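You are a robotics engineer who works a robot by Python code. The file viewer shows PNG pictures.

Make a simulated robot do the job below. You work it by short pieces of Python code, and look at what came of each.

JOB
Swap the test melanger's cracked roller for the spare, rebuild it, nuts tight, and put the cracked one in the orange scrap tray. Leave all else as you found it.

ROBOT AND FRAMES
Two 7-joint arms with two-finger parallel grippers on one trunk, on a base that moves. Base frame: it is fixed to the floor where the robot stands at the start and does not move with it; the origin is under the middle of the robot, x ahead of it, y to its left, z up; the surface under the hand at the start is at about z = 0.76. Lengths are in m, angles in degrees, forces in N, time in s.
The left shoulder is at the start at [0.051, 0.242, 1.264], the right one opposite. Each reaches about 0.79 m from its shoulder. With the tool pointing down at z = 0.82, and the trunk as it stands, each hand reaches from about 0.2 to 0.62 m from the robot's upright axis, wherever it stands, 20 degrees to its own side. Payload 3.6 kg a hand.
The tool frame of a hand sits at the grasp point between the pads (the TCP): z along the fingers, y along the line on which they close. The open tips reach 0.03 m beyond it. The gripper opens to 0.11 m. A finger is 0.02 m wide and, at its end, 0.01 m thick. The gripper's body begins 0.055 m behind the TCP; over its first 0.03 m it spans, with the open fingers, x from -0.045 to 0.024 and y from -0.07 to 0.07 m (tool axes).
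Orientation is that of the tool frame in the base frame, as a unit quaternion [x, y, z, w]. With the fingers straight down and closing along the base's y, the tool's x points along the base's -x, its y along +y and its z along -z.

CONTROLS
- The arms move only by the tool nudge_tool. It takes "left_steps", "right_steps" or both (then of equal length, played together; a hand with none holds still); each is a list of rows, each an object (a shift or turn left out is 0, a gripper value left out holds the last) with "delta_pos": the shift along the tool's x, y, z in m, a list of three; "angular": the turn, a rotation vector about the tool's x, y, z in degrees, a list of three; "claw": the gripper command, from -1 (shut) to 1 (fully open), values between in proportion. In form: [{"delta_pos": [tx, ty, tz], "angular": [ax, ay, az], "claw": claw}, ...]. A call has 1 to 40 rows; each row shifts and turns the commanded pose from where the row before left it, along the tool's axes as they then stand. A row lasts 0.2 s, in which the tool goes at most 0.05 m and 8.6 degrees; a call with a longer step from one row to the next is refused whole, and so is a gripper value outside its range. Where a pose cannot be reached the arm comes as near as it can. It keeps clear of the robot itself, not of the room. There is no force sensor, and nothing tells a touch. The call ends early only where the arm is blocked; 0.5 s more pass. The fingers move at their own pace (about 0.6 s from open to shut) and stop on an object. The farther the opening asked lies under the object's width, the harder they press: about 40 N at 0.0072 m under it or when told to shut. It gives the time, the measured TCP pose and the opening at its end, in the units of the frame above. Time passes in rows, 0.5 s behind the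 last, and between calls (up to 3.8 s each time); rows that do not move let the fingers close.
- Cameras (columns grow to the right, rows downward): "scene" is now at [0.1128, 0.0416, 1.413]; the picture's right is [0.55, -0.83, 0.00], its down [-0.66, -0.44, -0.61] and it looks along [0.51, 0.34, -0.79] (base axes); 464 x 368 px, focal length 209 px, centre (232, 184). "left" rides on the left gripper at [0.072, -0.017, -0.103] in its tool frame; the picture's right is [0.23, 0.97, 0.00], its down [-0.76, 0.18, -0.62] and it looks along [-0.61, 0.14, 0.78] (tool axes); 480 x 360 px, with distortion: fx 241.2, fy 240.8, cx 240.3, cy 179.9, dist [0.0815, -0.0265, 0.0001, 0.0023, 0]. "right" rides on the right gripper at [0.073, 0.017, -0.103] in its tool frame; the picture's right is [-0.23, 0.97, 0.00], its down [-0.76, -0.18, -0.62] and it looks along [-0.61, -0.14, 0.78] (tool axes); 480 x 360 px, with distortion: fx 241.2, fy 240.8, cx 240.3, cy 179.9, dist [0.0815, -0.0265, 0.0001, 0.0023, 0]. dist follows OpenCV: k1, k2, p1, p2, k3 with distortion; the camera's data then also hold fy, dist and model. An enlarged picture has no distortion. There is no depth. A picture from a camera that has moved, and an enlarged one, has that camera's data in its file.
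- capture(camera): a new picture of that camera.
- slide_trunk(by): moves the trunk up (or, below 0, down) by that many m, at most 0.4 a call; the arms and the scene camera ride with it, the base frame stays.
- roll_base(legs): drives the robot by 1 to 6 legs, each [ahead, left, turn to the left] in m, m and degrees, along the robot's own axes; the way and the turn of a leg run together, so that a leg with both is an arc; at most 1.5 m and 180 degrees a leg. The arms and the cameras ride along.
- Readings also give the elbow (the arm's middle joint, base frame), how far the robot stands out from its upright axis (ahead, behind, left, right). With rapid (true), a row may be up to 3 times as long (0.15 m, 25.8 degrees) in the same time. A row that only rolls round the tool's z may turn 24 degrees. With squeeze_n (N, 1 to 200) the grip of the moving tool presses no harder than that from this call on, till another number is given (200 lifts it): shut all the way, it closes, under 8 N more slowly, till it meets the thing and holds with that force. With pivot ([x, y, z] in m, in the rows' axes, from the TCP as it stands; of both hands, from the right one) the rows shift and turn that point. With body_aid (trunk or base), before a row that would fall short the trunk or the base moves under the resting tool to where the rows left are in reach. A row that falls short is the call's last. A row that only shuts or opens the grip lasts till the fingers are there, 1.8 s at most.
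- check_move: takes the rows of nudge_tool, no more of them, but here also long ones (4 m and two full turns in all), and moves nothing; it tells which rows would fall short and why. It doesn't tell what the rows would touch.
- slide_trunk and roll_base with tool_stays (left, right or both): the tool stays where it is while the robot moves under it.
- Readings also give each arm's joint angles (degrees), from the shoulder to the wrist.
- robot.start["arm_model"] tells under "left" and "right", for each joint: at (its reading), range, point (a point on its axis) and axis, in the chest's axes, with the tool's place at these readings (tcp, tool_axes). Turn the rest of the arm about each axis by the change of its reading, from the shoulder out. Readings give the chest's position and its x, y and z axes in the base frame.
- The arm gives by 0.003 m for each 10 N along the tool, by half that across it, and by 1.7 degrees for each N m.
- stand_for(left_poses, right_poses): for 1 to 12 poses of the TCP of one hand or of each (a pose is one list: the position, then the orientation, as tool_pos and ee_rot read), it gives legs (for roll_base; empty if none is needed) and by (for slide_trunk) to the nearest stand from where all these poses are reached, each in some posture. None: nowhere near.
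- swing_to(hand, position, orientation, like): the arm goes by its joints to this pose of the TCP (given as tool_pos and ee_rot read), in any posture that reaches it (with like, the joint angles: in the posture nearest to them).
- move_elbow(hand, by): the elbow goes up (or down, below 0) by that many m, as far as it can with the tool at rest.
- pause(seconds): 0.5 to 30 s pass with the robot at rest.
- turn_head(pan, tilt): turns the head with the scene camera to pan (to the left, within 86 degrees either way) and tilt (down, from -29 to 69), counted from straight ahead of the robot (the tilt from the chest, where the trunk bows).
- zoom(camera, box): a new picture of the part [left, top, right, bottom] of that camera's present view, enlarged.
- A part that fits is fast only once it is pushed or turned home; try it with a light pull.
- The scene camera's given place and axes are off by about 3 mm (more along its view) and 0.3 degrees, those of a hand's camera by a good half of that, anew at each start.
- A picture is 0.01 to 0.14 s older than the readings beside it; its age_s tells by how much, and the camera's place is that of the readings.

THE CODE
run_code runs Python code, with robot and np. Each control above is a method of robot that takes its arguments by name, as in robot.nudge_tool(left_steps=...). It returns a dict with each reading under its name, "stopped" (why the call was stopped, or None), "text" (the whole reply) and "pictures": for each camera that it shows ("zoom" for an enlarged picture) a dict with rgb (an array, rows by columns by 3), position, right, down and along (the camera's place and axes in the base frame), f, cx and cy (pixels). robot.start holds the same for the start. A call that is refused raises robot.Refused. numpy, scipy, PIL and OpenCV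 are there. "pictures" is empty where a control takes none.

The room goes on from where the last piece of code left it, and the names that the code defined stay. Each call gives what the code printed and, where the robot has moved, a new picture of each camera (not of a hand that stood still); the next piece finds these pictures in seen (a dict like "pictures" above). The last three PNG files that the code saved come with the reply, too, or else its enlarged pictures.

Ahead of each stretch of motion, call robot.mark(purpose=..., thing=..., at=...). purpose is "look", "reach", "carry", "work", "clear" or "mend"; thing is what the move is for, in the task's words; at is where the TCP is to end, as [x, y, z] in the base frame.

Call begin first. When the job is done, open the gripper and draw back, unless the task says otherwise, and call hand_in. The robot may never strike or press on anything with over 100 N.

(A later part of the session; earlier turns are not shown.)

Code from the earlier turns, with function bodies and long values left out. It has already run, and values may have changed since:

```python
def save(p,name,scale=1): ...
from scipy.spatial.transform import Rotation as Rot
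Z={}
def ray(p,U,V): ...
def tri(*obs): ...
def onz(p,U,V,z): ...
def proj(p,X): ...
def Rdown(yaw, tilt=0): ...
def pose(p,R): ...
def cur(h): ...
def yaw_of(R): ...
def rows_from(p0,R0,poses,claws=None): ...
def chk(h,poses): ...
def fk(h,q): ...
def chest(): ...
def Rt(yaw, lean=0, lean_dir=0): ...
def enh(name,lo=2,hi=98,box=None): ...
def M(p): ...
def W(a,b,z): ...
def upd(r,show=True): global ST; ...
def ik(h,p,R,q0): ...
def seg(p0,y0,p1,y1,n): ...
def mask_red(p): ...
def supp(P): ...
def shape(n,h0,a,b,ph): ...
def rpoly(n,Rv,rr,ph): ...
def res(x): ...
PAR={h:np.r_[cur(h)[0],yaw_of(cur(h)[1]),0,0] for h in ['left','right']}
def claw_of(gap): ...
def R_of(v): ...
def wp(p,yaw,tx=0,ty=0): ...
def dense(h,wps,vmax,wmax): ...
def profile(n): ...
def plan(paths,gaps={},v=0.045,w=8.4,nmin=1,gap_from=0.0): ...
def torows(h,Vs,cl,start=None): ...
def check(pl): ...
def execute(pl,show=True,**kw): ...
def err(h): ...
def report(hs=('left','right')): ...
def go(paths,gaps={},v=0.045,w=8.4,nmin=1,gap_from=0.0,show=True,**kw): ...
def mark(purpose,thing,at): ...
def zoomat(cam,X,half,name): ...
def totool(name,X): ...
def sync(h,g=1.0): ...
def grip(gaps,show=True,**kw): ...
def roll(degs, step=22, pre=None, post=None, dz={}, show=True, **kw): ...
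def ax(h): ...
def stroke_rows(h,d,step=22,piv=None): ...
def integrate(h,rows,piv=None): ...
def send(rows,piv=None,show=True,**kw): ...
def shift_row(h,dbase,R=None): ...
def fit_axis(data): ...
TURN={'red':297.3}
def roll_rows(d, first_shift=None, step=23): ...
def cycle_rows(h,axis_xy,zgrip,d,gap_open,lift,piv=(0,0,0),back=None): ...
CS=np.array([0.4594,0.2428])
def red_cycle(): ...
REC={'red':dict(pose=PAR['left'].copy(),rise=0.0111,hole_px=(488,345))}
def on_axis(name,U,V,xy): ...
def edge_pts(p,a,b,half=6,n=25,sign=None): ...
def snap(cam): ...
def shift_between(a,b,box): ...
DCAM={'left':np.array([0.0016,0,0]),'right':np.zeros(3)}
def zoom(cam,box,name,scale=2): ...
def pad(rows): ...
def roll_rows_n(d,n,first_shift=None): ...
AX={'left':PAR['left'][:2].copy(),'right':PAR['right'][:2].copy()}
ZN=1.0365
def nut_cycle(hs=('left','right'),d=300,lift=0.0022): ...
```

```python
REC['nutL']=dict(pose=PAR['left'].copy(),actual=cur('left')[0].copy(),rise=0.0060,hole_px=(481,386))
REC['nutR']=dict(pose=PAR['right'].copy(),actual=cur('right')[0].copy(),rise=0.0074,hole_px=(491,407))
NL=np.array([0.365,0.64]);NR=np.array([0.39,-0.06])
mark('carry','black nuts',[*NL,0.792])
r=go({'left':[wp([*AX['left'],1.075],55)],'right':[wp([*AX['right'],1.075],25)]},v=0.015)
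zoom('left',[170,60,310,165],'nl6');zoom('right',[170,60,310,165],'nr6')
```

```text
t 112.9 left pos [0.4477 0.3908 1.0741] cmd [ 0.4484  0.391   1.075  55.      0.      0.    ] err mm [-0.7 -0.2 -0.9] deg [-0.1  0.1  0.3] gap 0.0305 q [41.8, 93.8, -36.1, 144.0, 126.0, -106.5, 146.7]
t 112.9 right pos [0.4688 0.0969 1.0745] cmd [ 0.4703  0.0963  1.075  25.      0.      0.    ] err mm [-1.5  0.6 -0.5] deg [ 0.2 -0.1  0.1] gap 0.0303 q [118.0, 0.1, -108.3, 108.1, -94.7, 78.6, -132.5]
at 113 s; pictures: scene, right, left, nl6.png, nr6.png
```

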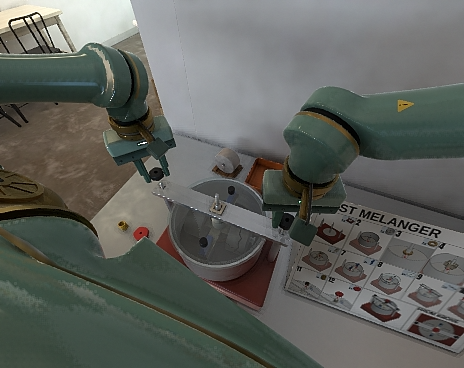

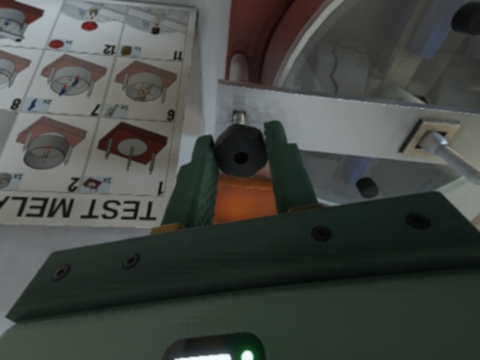

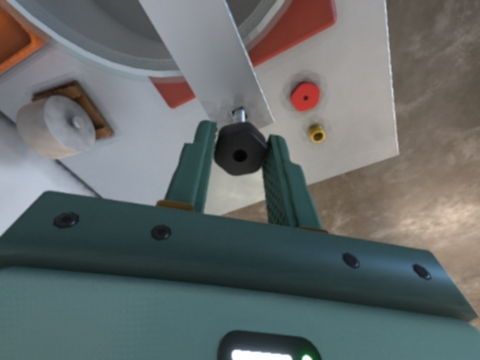

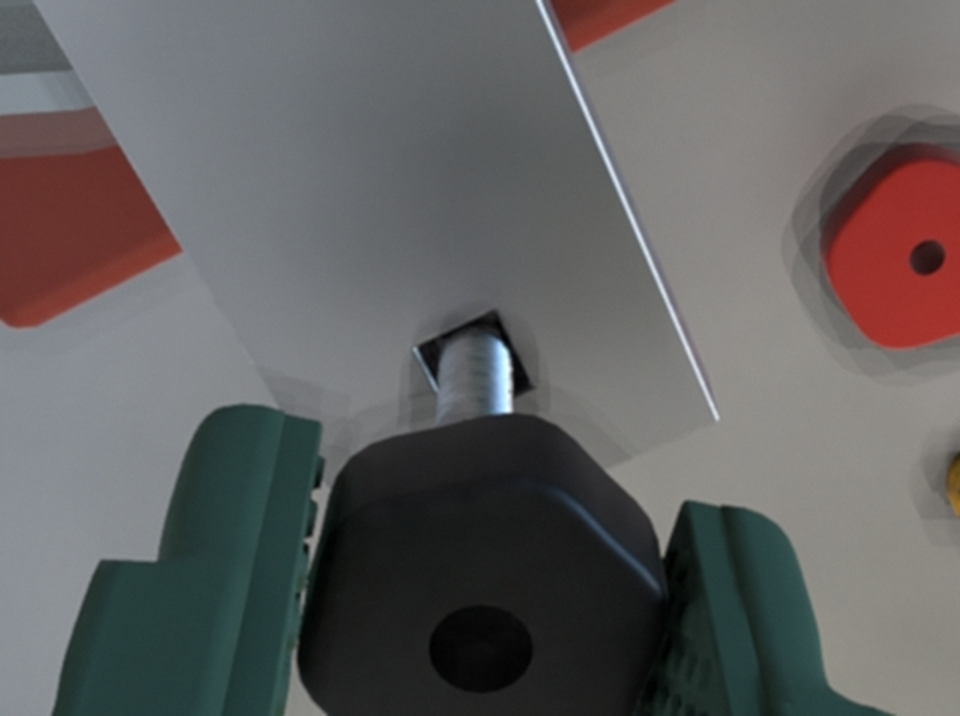

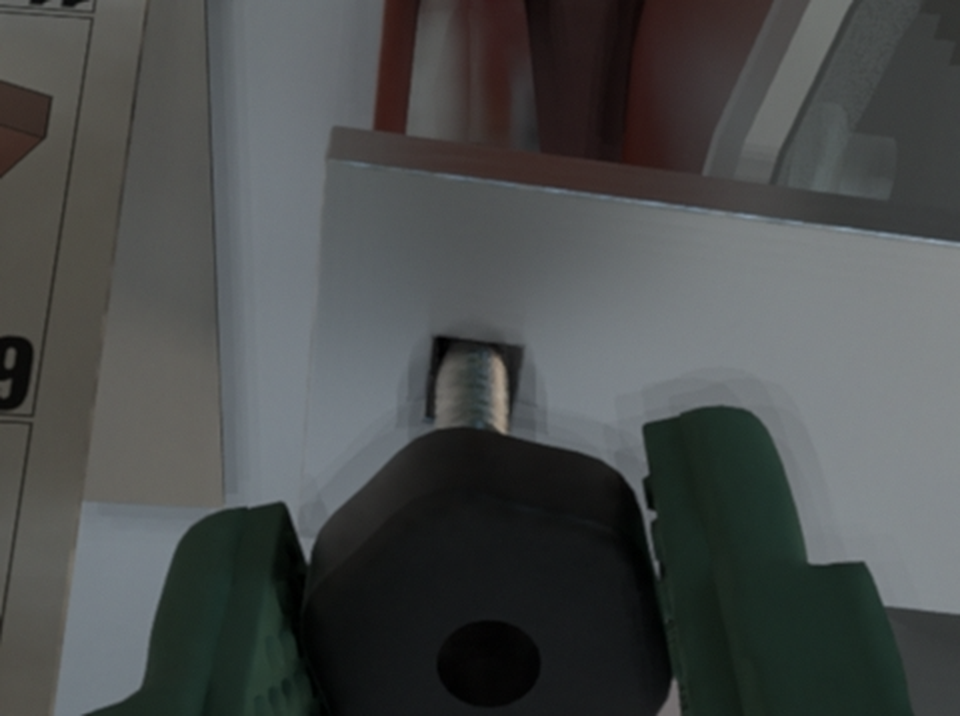

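```python
REC['nutL']['above']=cur('left')[0].copy();REC['nutR']['above']=cur('right')[0].copy()
r=go({'left':[wp([0.458,0.47,1.08],52),wp([0.41,0.59,0.98],40),wp([*NL,0.86],32),wp([*NL,0.803],32)],'right':[wp([0.455,0.02,1.075],25),wp([0.41,-0.05,0.97],25),wp([*NR,0.86],25),wp([*NR,0.803],25)]})
r=go({'left':[wp([*NL,0.7915],32)],'right':[wp([*NR,0.7915],25)]},v=0.006)
zoom('left',[190,115,290,190],'nl7');zoom('right',[190,115,290,190],'nr7')
```

```text
t 115.9 left pos [0.3658 0.6397 0.8026] cmd [ 0.365  0.64   0.803 32.     0.     0.   ] err mm [ 0.8 -0.3 -0.4] deg [-0.3  0.2  0. ] gap 0.0305 q [45.4, 94.3, -106.5, 93.8, 97.1, -27.9, 43.8]
t 115.9 right pos [ 0.3885 -0.0614  0.7996] cmd [ 0.39  -0.06   0.803 25.     0.     0.   ] err mm [-1.5 -1.4 -3.4] deg [ 0.1  0.1 -0. ] gap 0.0304 q [83.0, 16.3, -138.6, 115.7, -146.8, 61.2, -108.5]
t 116.8 left pos [0.3649 0.6385 0.7922] cmd [ 0.365   0.64    0.7915 32.      0.      0.    ] err mm [-0.1 -1.5  0.7] deg [-0.3  0.   0. ] gap 0.0305 q [44.5, 92.4, -107.2, 92.1, 96.9, -25.9, 43.5]
t 116.8 right pos [ 0.3884 -0.0623  0.7914] cmd [ 0.39   -0.06    0.7915 25.      0.      0.    ] err mm [-1.6 -2.3 -0.1] deg [ 0.1  0.1 -0. ] gap 0.0304 q [81.7, 15.9, -138.8, 114.0, -147.2, 60.6, -108.5]
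at 117 s; pictures: scene, right, left, nl7.png, nr7.png
```

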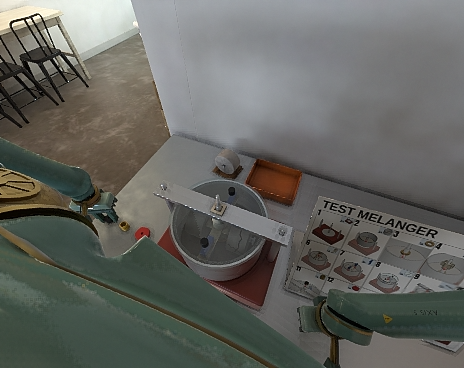

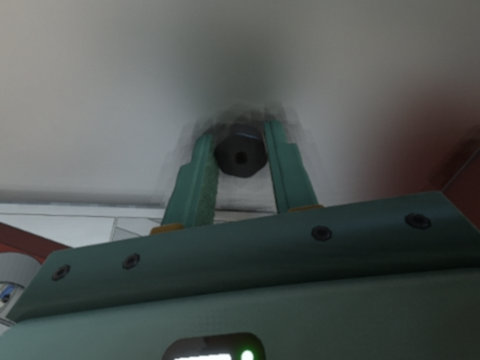

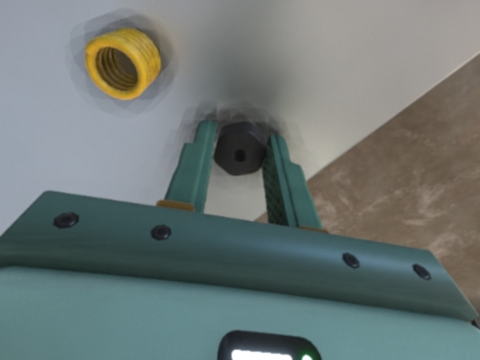

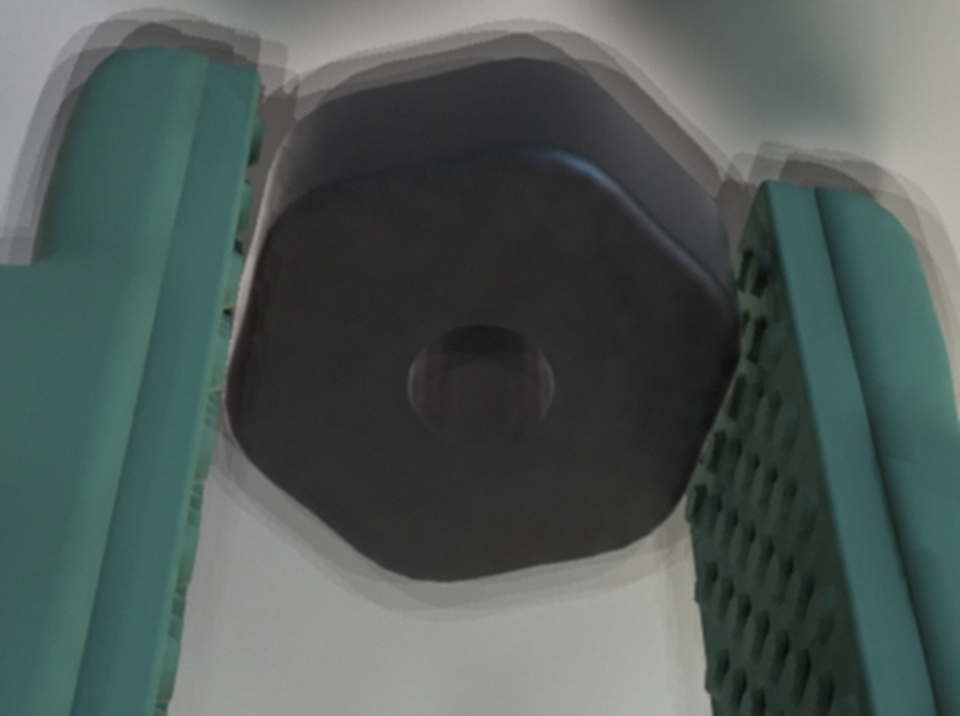

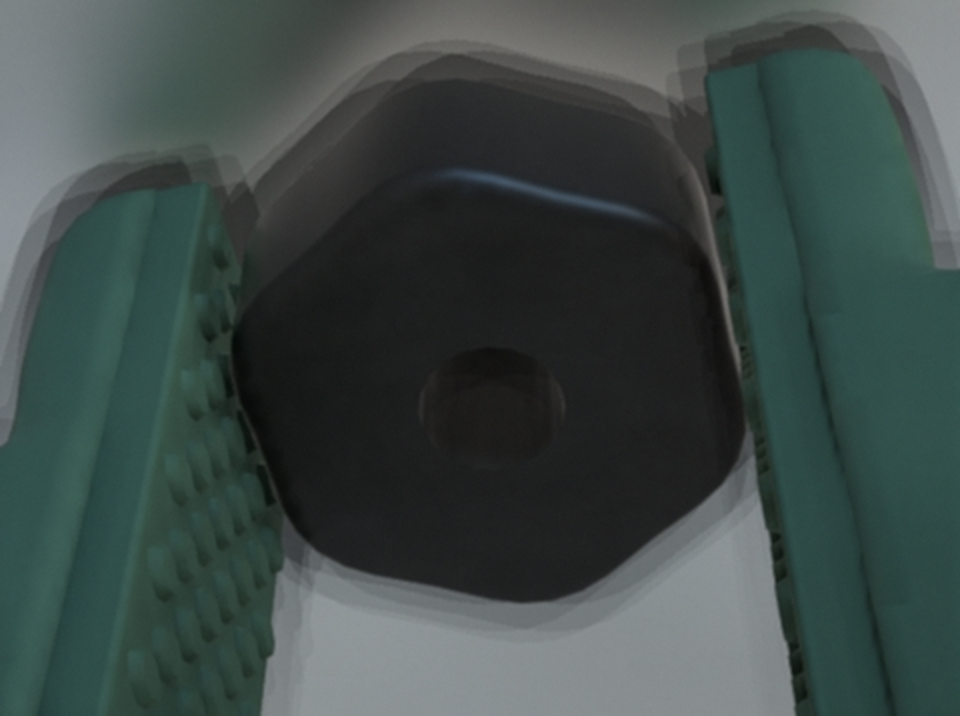

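```python
REC['nutL']['table']=PAR['left'].copy();REC['nutR']['table']=PAR['right'].copy()
mark('clear','black nuts',[*NL,0.86])
grip({'left':0.05,'right':0.05})
zoom('left',[190,115,290,190],'nl8');zoom('right',[190,115,290,190],'nr8')
sync('right',0.5)
mark('reach','bridge bar',[*CS,1.022])
r=go({'left':[wp([*NL,0.86],30),wp([0.41,0.59,0.98],5),wp([0.462,0.46,1.09],-35),wp([0.468,0.31,1.12],-70),wp([*CS,1.095],-85.3)],'right':[wp([*NR,0.87],25),wp([0.41,-0.07,0.97],10)]},gaps={'left':0.07},gap_from=0.3)
zoom('left',[140,20,340,170],'b0')
```

```text
t 117.3 left pos [0.3646 0.6385 0.7907] cmd [ 0.365   0.64    0.7915 32.      0.      0.    ] err mm [-0.4 -1.5 -0.8] deg [-0.1  0.1  0. ] gap 0.0494 q [44.4, 92.1, -107.3, 91.9, 96.6, -25.7, 43.7]
t 117.3 right pos [ 0.3889 -0.0608  0.7902] cmd [ 0.39   -0.06    0.7915 25.      0.      0.    ] err mm [-1.1 -0.8 -1.3] deg [-0.   0.1 -0. ] gap 0.0501 q [81.6, 15.8, -138.8, 113.8, -147.3, 60.6, -108.5]
t 121.2 left pos [0.4586 0.2419 1.0946] cmd [  0.4594   0.2428   1.095  -85.3      0.       0.    ] err mm [-0.8 -0.9 -0.4] deg [ 0.1 -0.1 -0.1] gap 0.0698 q [73.3, 52.2, -61.4, 142.3, 142.2, -136.6, 59.0]
t 121.2 right pos [ 0.4086 -0.0702  0.9705] cmd [ 0.41 -0.07  0.97 10.    0.    0.  ] err mm [-1.4 -0.2  0.5] deg [ 0.1  0.1 -0.1] gap 0.0501 q [106.0, 27.2, -125.5, 135.7, -125.8, 72.8, -106.9]
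at 121 s; pictures: scene, right, left, nl8.png, nr8.png, b0.png
```

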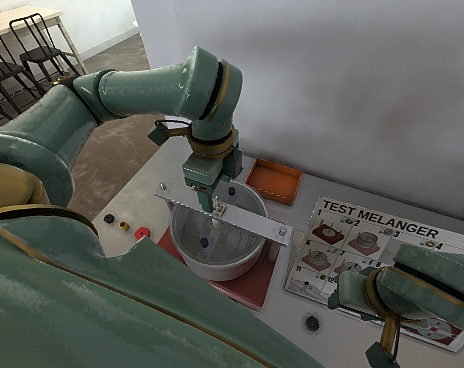

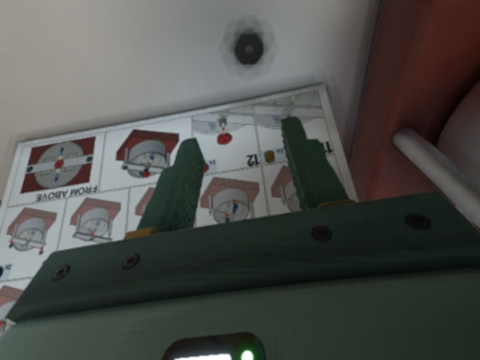

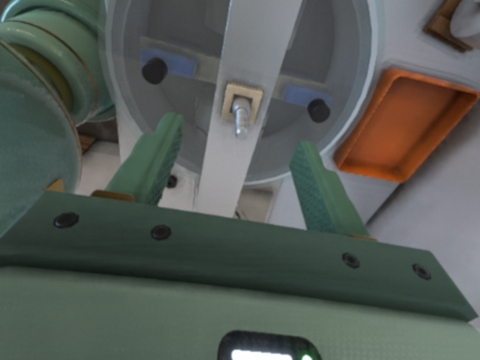

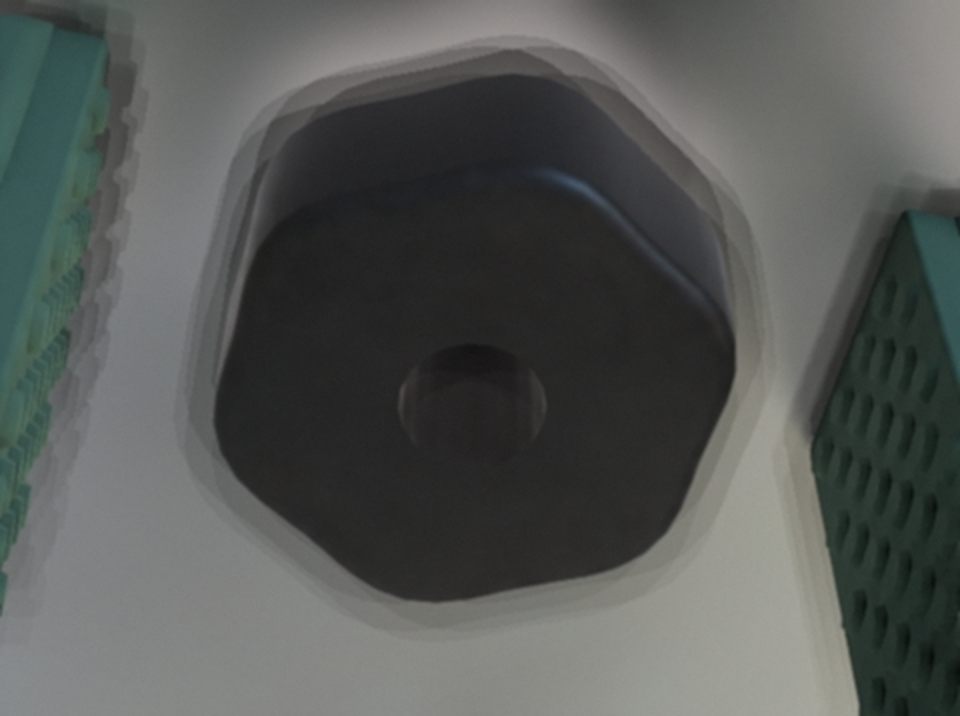

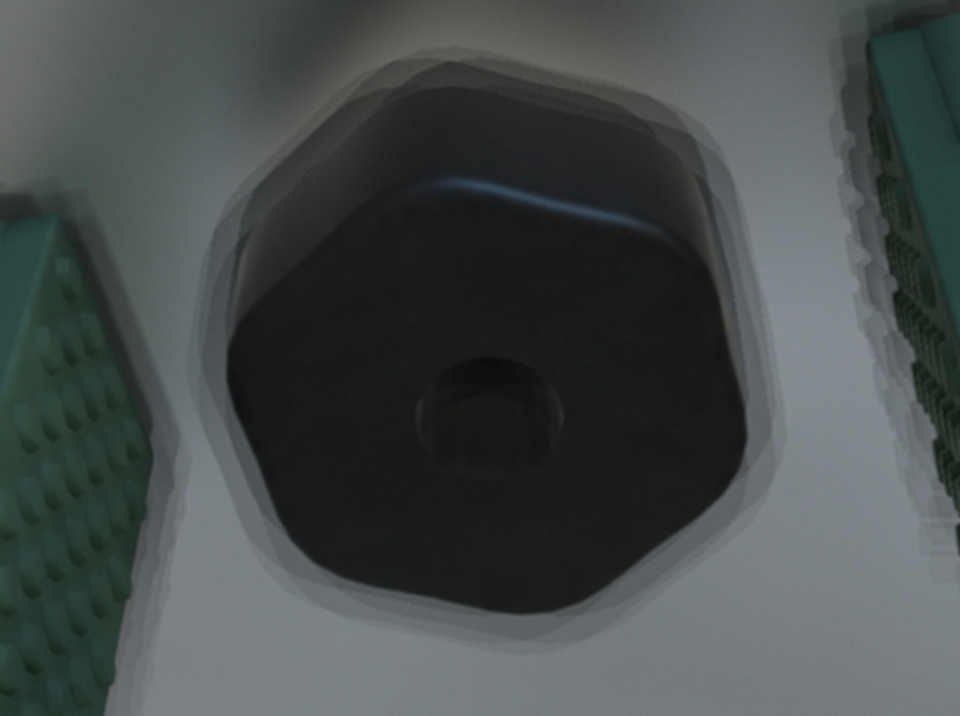

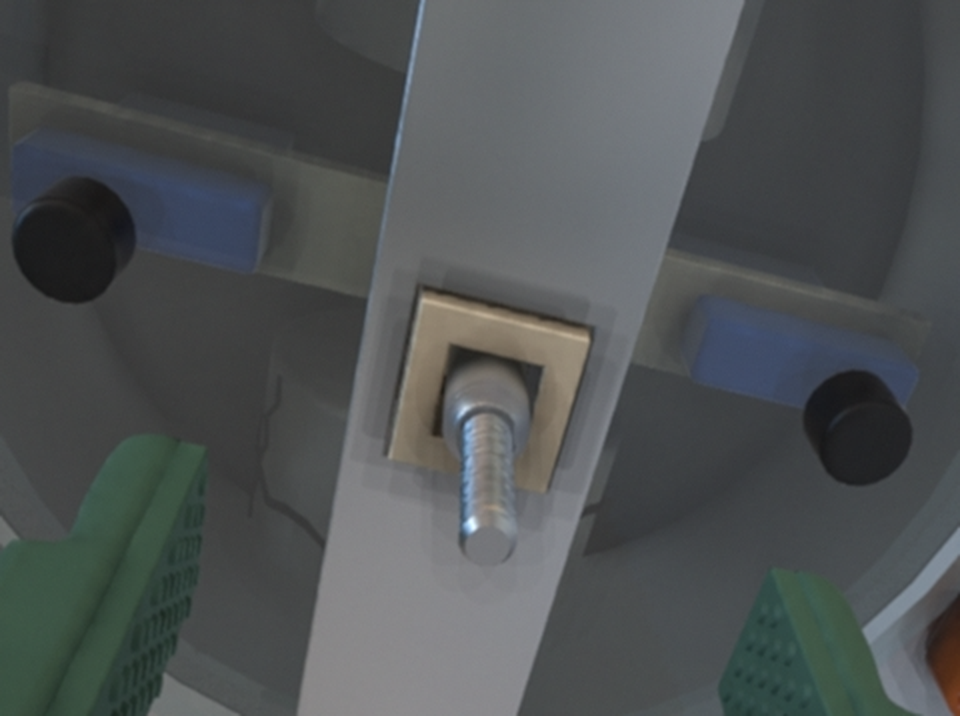

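```python
def line_xy(name,a,b,z,half=5,sign=None):
    P=np.array([onz(name,*p,z) for p in edge_pts(name,a,b,half,sign=sign)])[:,:2];c=P.mean(0);u,s,vt=np.linalg.svd(P-c);d=vt[0]*np.sign(vt[0][1]);return c,np.degrees(np.arctan2(d[1],d[0]))-90,s[1]/5
for a,b in [((420,10),(302,700)),((740,10),(524,700))]:
    c,an,e=line_xy('b0',a,b,1.0025);print(M(np.r_[c,1]),an.round(2),e.round(5))
X=onz('b0',488,543,1.0565);print('stud',X,totool('b0',X))
print('sq',[M(onz('b0',*p,1.005)) for p in [(424,291),(592,329),(547,492),(391,458)]])
print('bore',[M(onz('b0',*p,1.005)) for p in [(449,343),(543,365),(433,434)]])
print('knobs',M(onz('b0',68,253,0.985)),M(onz('b0',862,444,0.985)))
print('LS-RS yaw',np.degrees(np.arctan2(AX['right'][0]-AX['left'][0],AX['left'][1]-AX['right'][1])))
```

```text
[-0.023  -0.0031  1.    ] 4.38 4e-05
[0.0212 0.0071 1.    ] 4.33 4e-05
stud [0.4596 0.2434 1.0565] [0.0014 0.0011 0.0381]
sq [array([-0.0145,  0.0141,  1.005 ]), array([0.0131, 0.0145, 1.005 ]), array([ 0.0134, -0.0148,  1.005 ]), array([-0.0146, -0.0148,  1.005 ])]
bore [array([-0.009,  0.007,  1.005]), array([0.007, 0.007, 1.005]), array([-0.0084, -0.0088,  1.005 ])]
knobs [-0.0749  0.0004  0.985 ] [ 0.0727 -0.0008  0.985 ]
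LS-RS yaw 4.250001355863663
at 121 s; pictures: none, as the robot has not moved
```

```python
YAW=4.4;C0=np.array([0.4594,0.2432])
sync('left',0.8);CS=C0.copy()
r=go({'left':[wp([*CS,1.021],-85.6)]},v=0.028)
zoom('left',[140,80,340,230],'b1')
grip({'left':0})
zoom('left',[140,80,340,230],'b2')
zoomat('scene',[*CS,1.0],75,'sb2')
```

```text
t 122.5 left pos [0.4599 0.2437 1.0226] cmd [  0.4594   0.2432   1.021  -85.6      0.       0.    ] err mm [0.5 0.5 1.6] deg [-0.1  0.1  0.2] gap 0.0698 q [55.7, 52.3, -60.3, 141.2, 122.4, -133.7, 50.4]
t 123.5 left pos [0.4589 0.244  1.0215] cmd [  0.4594   0.2432   1.021  -85.6      0.       0.    ] err mm [-0.5  0.8  0.5] deg [-0.2  0.2  0.2] gap 0.0436 q [56.0, 52.2, -60.4, 141.1, 122.6, -133.7, 50.6]
at 124 s; pictures: scene, left, b1.png, b2.png, sb2.png
```

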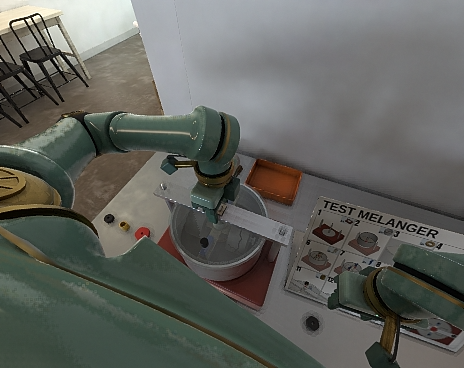

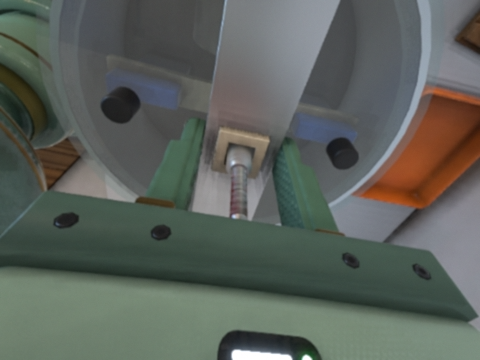

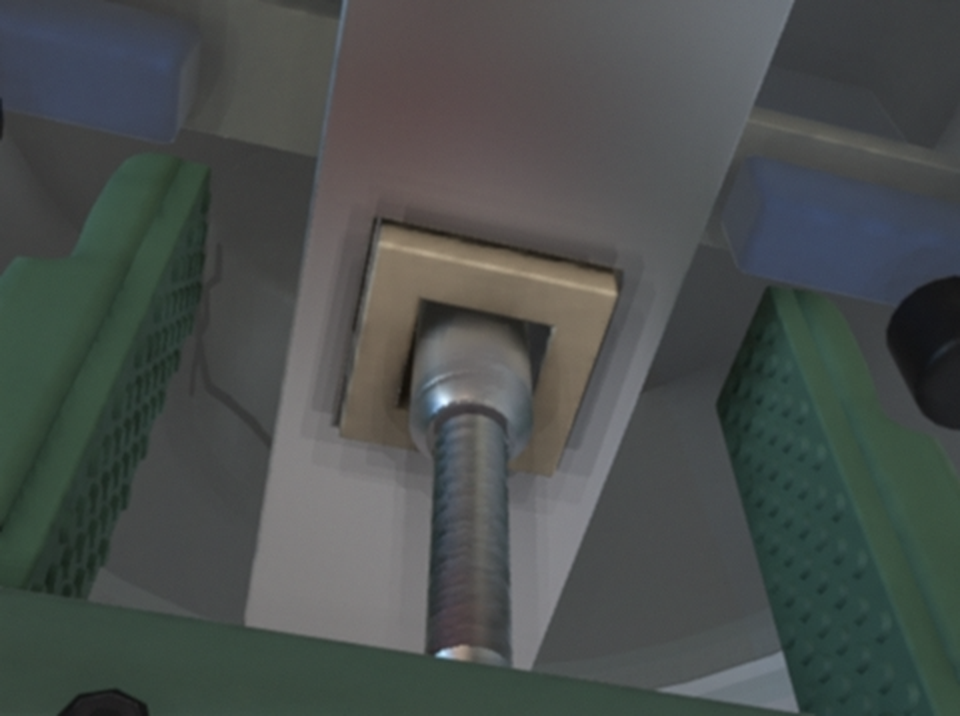

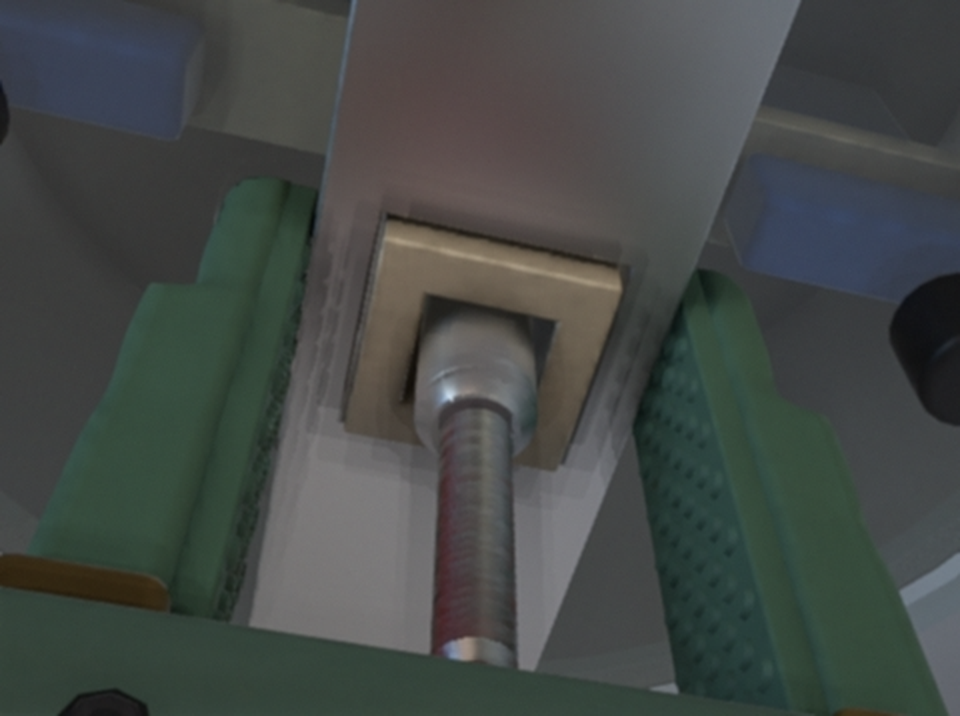

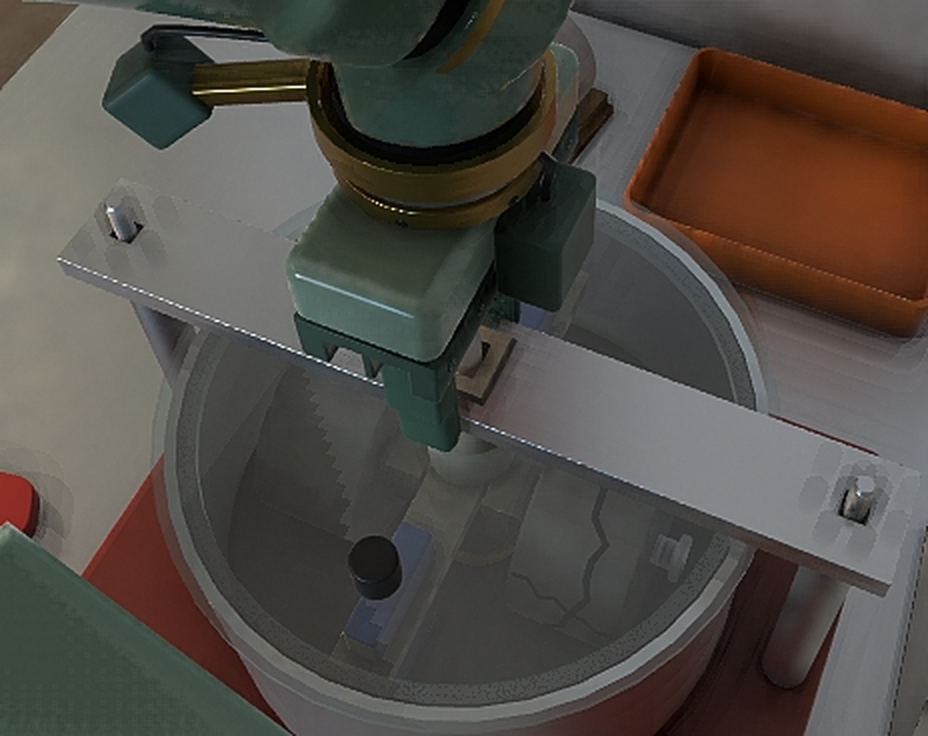

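```python
REC['bar']=dict(pose=PAR['left'].copy(),actual=cur('left')[0].copy())
BP=np.array([0.28,0.52])
mark('carry','bridge bar',[*BP,0.79])
r=go({'left':[wp([*CS,1.057],-85.6)]},v=0.012)
zoom('left',[140,80,340,230],'b3')
zoomat('scene',[*CS,1.0],75,'sb3')
REC['bar']['above']=cur('left')[0].copy()
```

```text
t 124.6 left pos [0.459  0.2451 1.0562] cmd [  0.4594   0.2432   1.057  -85.6      0.       0.    ] err mm [-0.4  1.9 -0.8] deg [-0.2  0.2  0.2] gap 0.0436 q [63.7, 52.6, -60.4, 142.3, 132.4, -135.7, 55.2]
at 125 s; pictures: scene, left, b3.png, sb3.png
```

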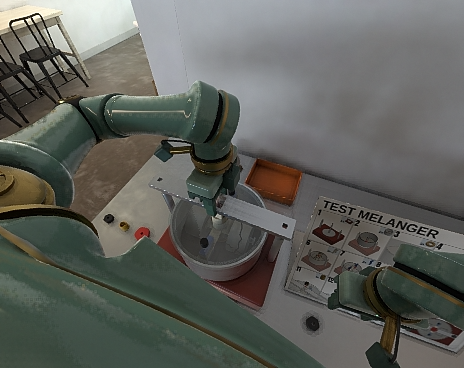

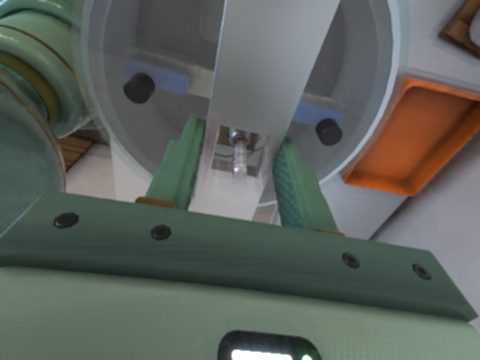

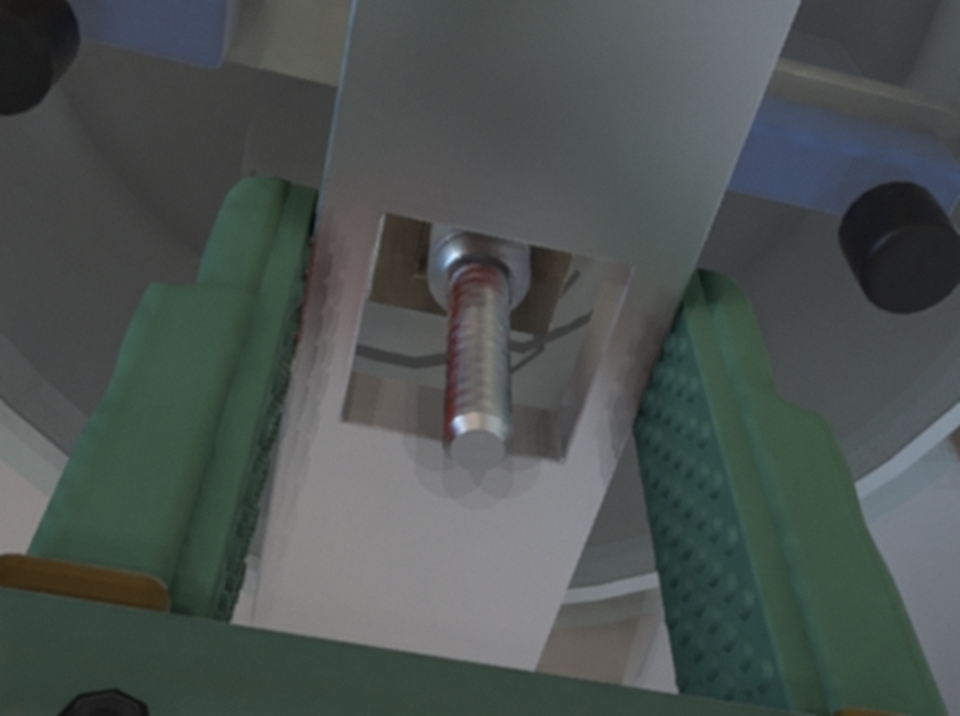

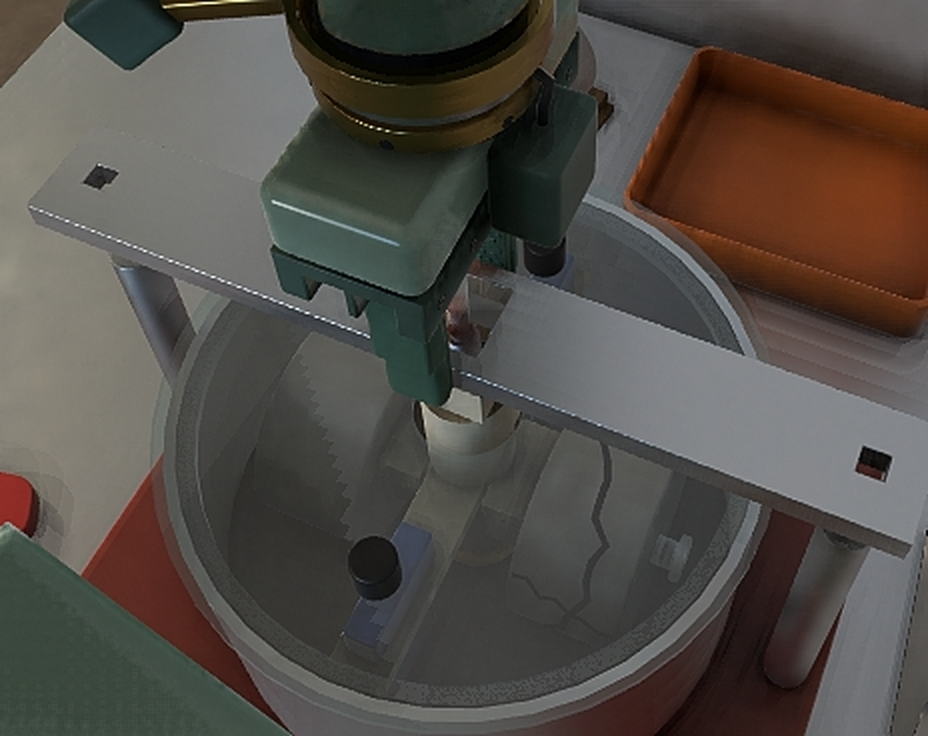

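```python
BARPATH=[wp([*CS,1.108],-85.6),wp([0.468,0.31,1.118],-85.6),wp([0.455,0.52,1.10],-85.6),wp([0.35,0.578,1.075],-85.6),wp([0.287,0.572,0.96],-85.6),wp([0.28,0.528,0.86],-85.6),wp([*BP,0.803],-85.6)]
r=go({'left':BARPATH},v=0.04)
```

```text
t 129.5 left pos [0.2774 0.521  0.8002] cmd [  0.28    0.52    0.803 -85.6     0.      0.   ] err mm [-2.6  1.  -2.8] deg [-0.1 -0.2  0.1] gap 0.0436 q [76.9, 99.8, -148.2, 120.2, 37.2, -35.0, -14.0]
at 129 s; pictures: scene, left
```

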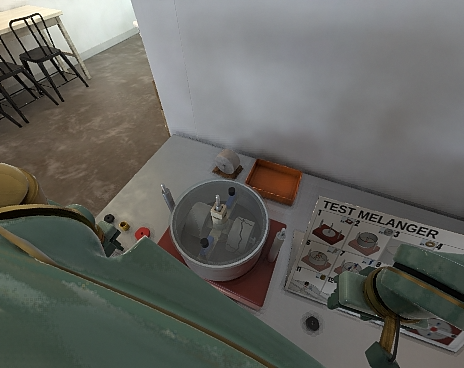

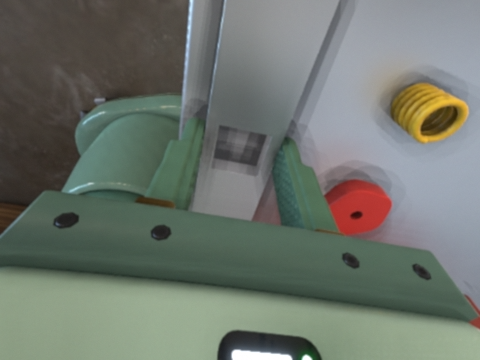

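```python
BP=np.array([0.284,0.52])
r=go({'left':[wp([*BP,0.796],-85.6),wp([*BP,0.7885],-85.6)]},v=0.005)
zoom('left',[140,80,340,230],'b4')
```

```text
t 130.8 left pos [0.2824 0.5218 0.7904] cmd [  0.284    0.52     0.7885 -85.6      0.       0.    ] err mm [-1.6  1.8  1.9] deg [-0.1 -0.1  0.1] gap 0.0436 q [73.7, 95.0, -147.2, 117.8, 33.6, -32.8, -8.0]
at 131 s; pictures: scene, left, b4.png
```

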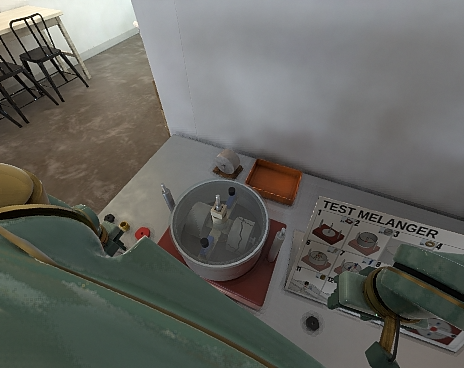

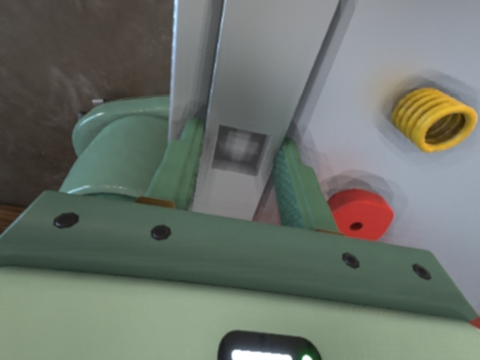

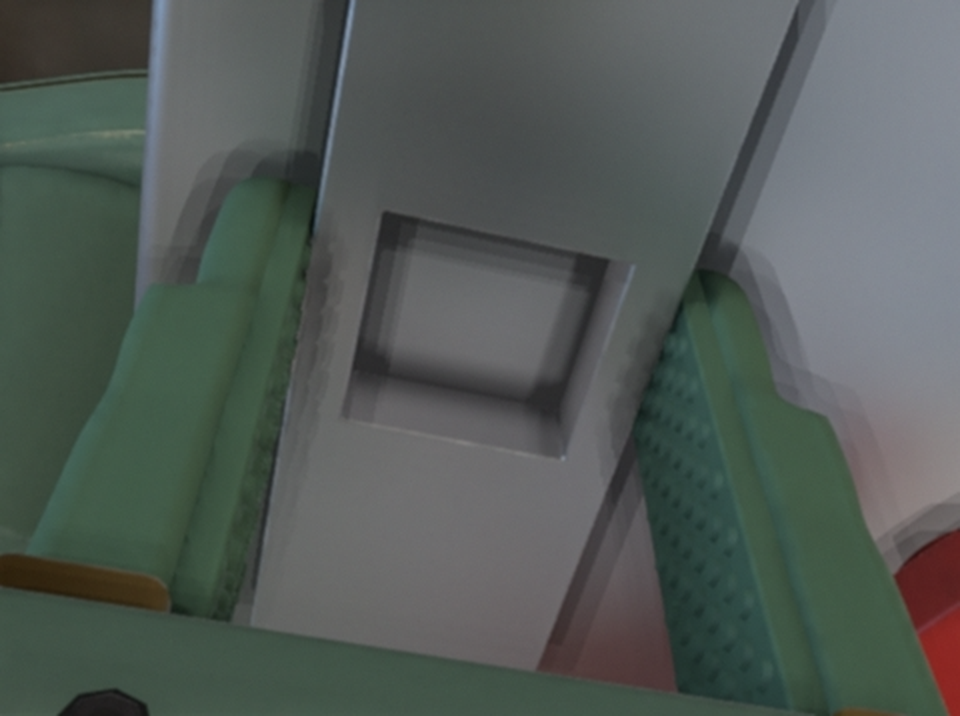

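```python
REC['bar']['table']=wp([*BP,0.7900],-85.6);REC['bar']['table_actual']=cur('left')[0].copy()
mark('clear','bridge bar',[*BP,0.86])
r=send({'left':[shift_row('left',[0,0,0.0025]),{'claw':claw_of(0.062)}]})
zoom('left',[140,80,340,230],'b5')
LK=W(0.074,0,0)[:2];print(LK)
mark('reach','lid',[*LK,1.002])
r=go({'left':[wp([0.284,0.522,0.86],-85.6),wp([0.32,0.565,0.97],-80),wp([0.44,0.53,1.07],-70),wp([0.53,0.36,1.085],-58),wp([*LK,1.06],-54)]},gaps={'left':0.045},gap_from=0.3)
zoom('left',[140,40,340,190],'d0')
zoomat('scene',[*CS,0.97],60,'sd0')
```

```text
STOPPED stopped in row 2 (left hand): the arm was blocked; the commanded pose is now the measured one
clock: 131.7
left_tool_pos: [0.2828, 0.5213, 0.7904]
left_ee_rot: [0.679, 0.734, 0.0, 0.001]
left_finger_gap: 0.0615
left_joint angles: [73.7, 95.0, -147.2, 117.9, 33.7, -32.9, -8.0]
left_elbow: [0.23, 0.6222, 1.2435]
right_tool_pos: [0.4084, -0.0701, 0.9703]
right_ee_rot: [-0.087, 0.996, 0.001, -0.001]
right_finger_gap: 0.0501
right_joint angles: [105.9, 27.2, -125.6, 135.6, -125.9, 72.7, -106.9]
right_elbow: [0.4384, -0.32, 1.303]
left joints allow a turn about the tool's z of: [170.0, -180.0]
trunk travel left (down, up): [-0.38, 0.383]
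robot x, y, heading: [0.143, 0.0722, -5.9]
stands out: [0.4, 0.308, 0.619, 0.435]
chest position: [0.1732, 0.0732, 1.2658]
chest axes: [[0.991, -0.1029, -0.0857], [0.1033, 0.9946, 0.0], [0.0853, -0.0088, 0.9963]]
head pan, tilt: [33.6, 52.4]
stopped in row 2 (left hand): the arm was blocked; the commanded pose is now the measured one
t 131.7 left pos [0.2828 0.5213 0.7904] cmd [  0.284   0.52    0.791 -85.6     0.      0.   ] err mm [-1.2  1.3 -0.6] deg [-0.1 -0.1  0.1] gap 0.0615 q [73.7, 95.0, -147.2, 117.9, 33.7, -32.9, -8.0]
[0.5331819  0.24887721]
t 135.7 left pos [0.5314 0.2473 1.0554] cmd [  0.5332   0.2489   1.06   -54.       0.       0.    ] err mm [-1.8 -1.6 -4.6] deg [ 0.2  0.2 -0. ] gap 0.0446 q [63.6, 49.1, -57.1, 127.0, 131.6, -138.9, 75.4]
at 136 s; pictures: scene, left, b5.png, d0.png, sd0.png
```

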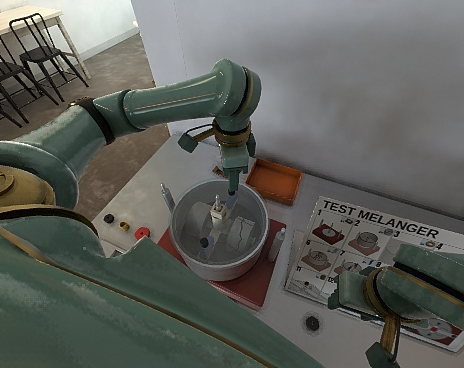

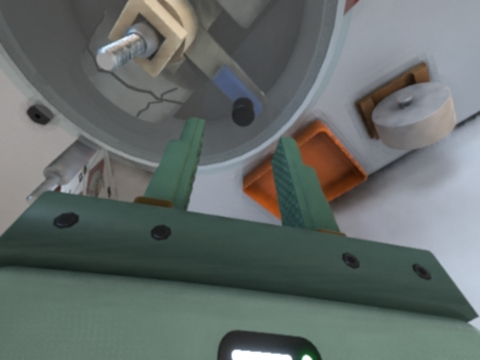

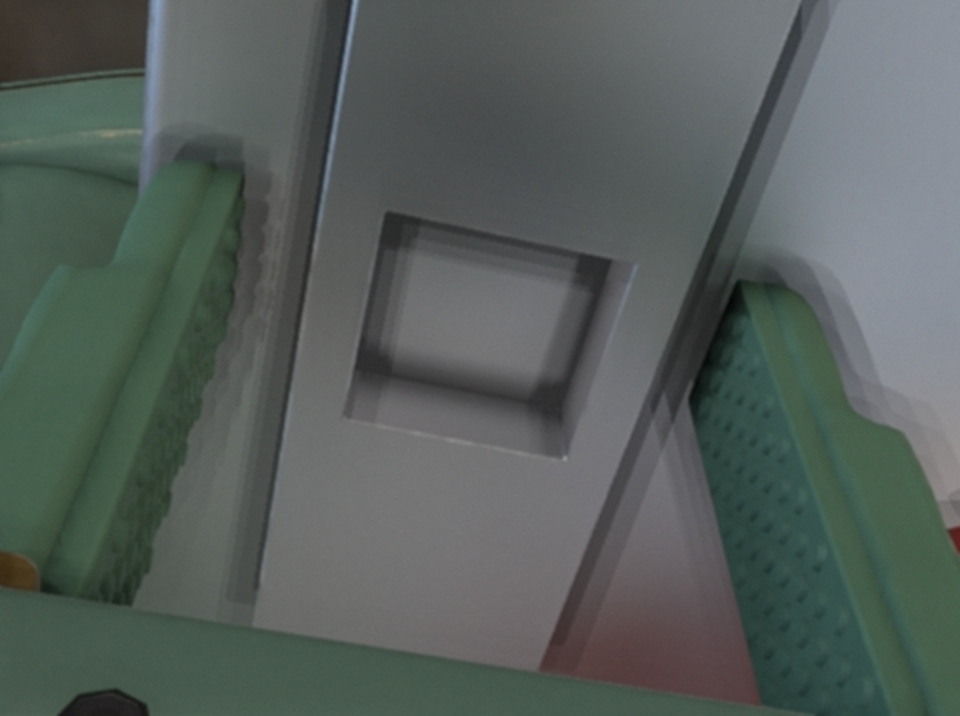

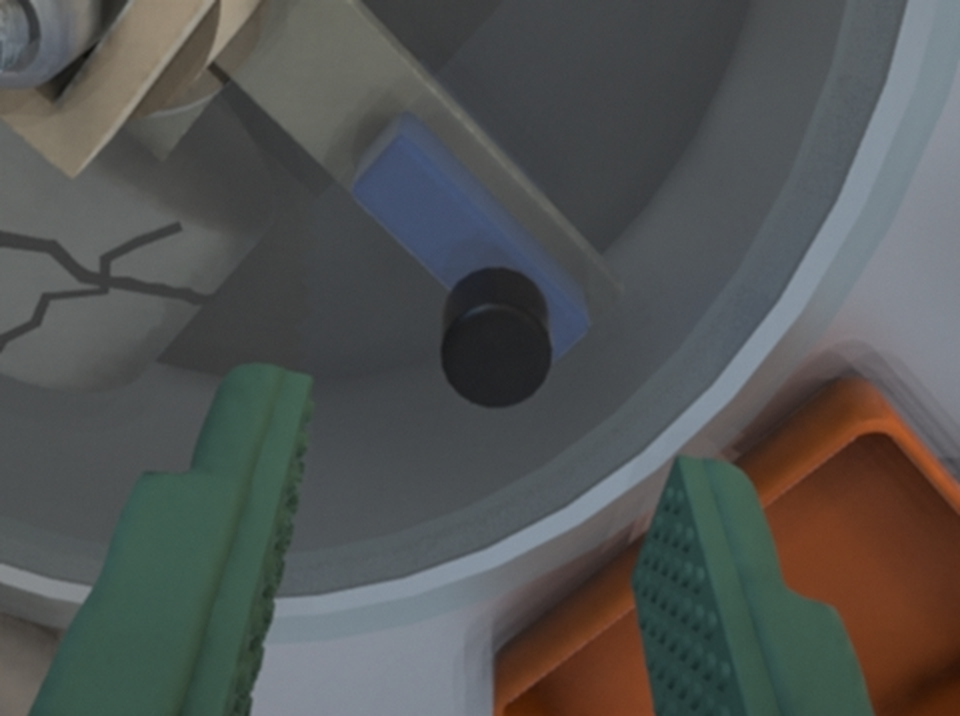

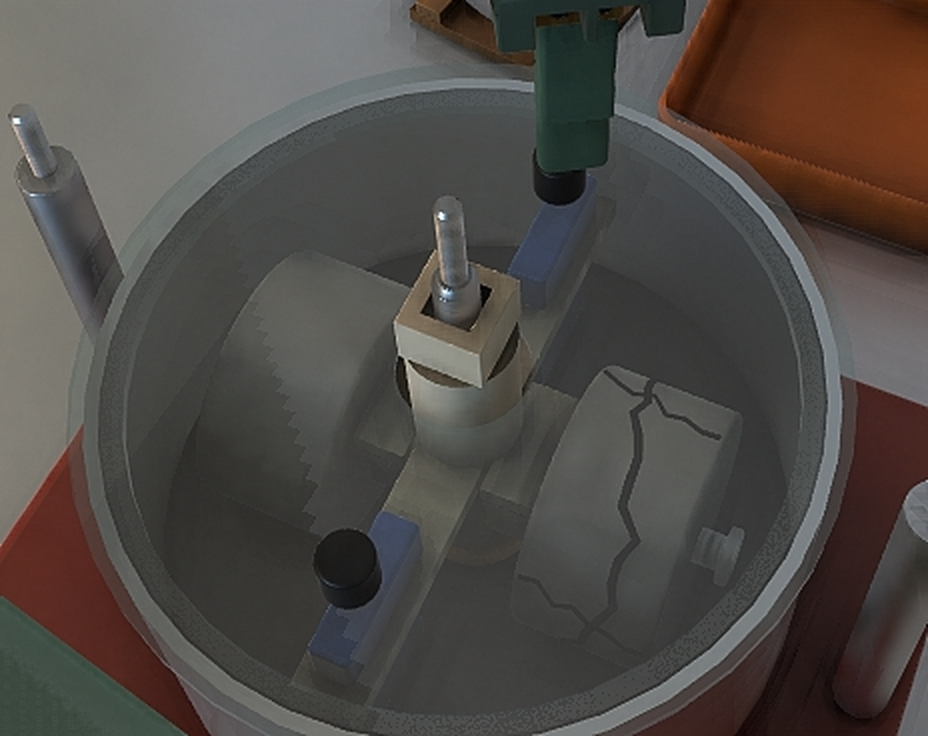

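```python
zoom('left',[80,0,220,105],'d1')
print('stud top pred',proj('d1',[*CS,1.0565]),'sq',[proj('d1',W(a,b,1.005)).round() for a,b in [(.014,.014),(.014,-.014),(-.014,-.014)]])
print('knob',tri(('d0',497,359),('b0',862,444),('l9',825,135)) if False else tri(('d0',497,359),('b0',862,444)), tri(('d0',497,359),('l5',768,650)))
print('knob dia',np.linalg.norm(onz('d0',441,352,0.984)-onz('d0',552,352,0.984)))
print(totool('d0',Z['d0']['position']))
```

```text
stud top pred [200.72550971 434.83621164] sq [array([719., 268.]), array([523., 529.]), array([220., 272.])]
knob (array([0.5322, 0.2493, 0.9866]), array([0.0001, 0.0001])) (array([0.5323, 0.2499, 0.9883]), array([0.0007, 0.0007]))
knob dia 0.017365770930194906
[ 0.0742 -0.0174 -0.1027]
at 136 s; pictures: d1.png
```

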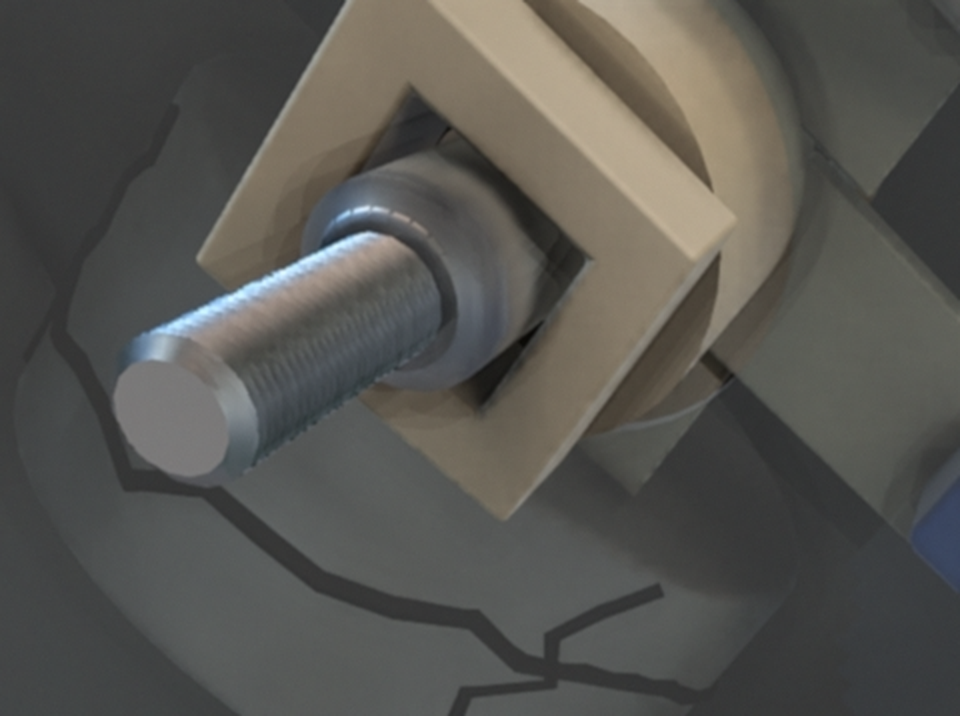

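```python
S_={'left':{}, 'right':{}}
order=list(Z.keys())
for k in order:
    p=Z[k]
    if p.get('cam') in('left','right'):
        h=p['cam'];tp,R=p['tool'];i=order.index(k)
        d=np.zeros(3)
        if h=='left' and (k in('l13','k9') or order.index('l14')<=i<order.index('nl0')): d=np.array([0.0016,0,0])
        if i>=order.index('nl0'): d=DCAM[h]
        Rc=np.c_[p['right'],p['down'],p['along']]
        S_[h][tuple(tp)]=(R.inv().apply(np.array(p['position'])-tp)-d,R.as_matrix().T@Rc)
CAM={}
for h in S_:
    P=np.array([v[0] for v in S_[h].values()]);Rm=Rot.from_matrix(np.array([v[1] for v in S_[h].values()]));m=Rm.mean()
    print(h,len(P),P.mean(0).round(4),P.std(0).round(4),(Rm*m.inv()).as_rotvec(degrees=True).std(0).round(2))
    CAM[h]=(P.mean(0)+DCAM[h],m.as_matrix())
def tray_(name,U,V):
    p=Z[name];c,Rc=CAM[p['cam']];s=p['scale'];d=Rc@np.array([(U/s-p['cx'])/p['f'],(V/s-p['cy'])/p['f'],1]);return c,d/np.linalg.norm(d)
def tz(name,U,V,z):
    c,d=tray_(name,U,V);return (c+d*(z-c[2])/d[2]).round(4)
def tproj(name,X):
    p=Z[name];c,Rc=CAM[p['cam']];s=p['scale'];x=(np.array(X)-c)@Rc;return (np.array([x[...,0]/x[...,2]*p['f']+p['cx'],x[...,1]/x[...,2]*p['f']+p['cy']]).T*s).round(1)
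print('knob in tool',tz('d0',497,359,1.0565-0.986))
print('red hole',tz('k0',487,354,0.0167),'nutL',tz('nl1',482,386,0.015),'nutR',tz('nr1',492,415,0.0145))
```

```text
left 36 [ 0.0729 -0.0167 -0.1025] [0.0009 0.0011 0.0007] [0.09 0.08 0.08]
right 10 [ 0.0727  0.0171 -0.1038] [0.0007 0.0007 0.0008] [0.09 0.08 0.07]
knob in tool [0.0001 0.0027 0.0705]
red hole [0.0016 0.0004 0.0167] nutL [0.0004 0.0003 0.015 ] nutR [-0.0026 -0.0005  0.0145]
at 136 s; pictures: none, as the robot has not moved
```

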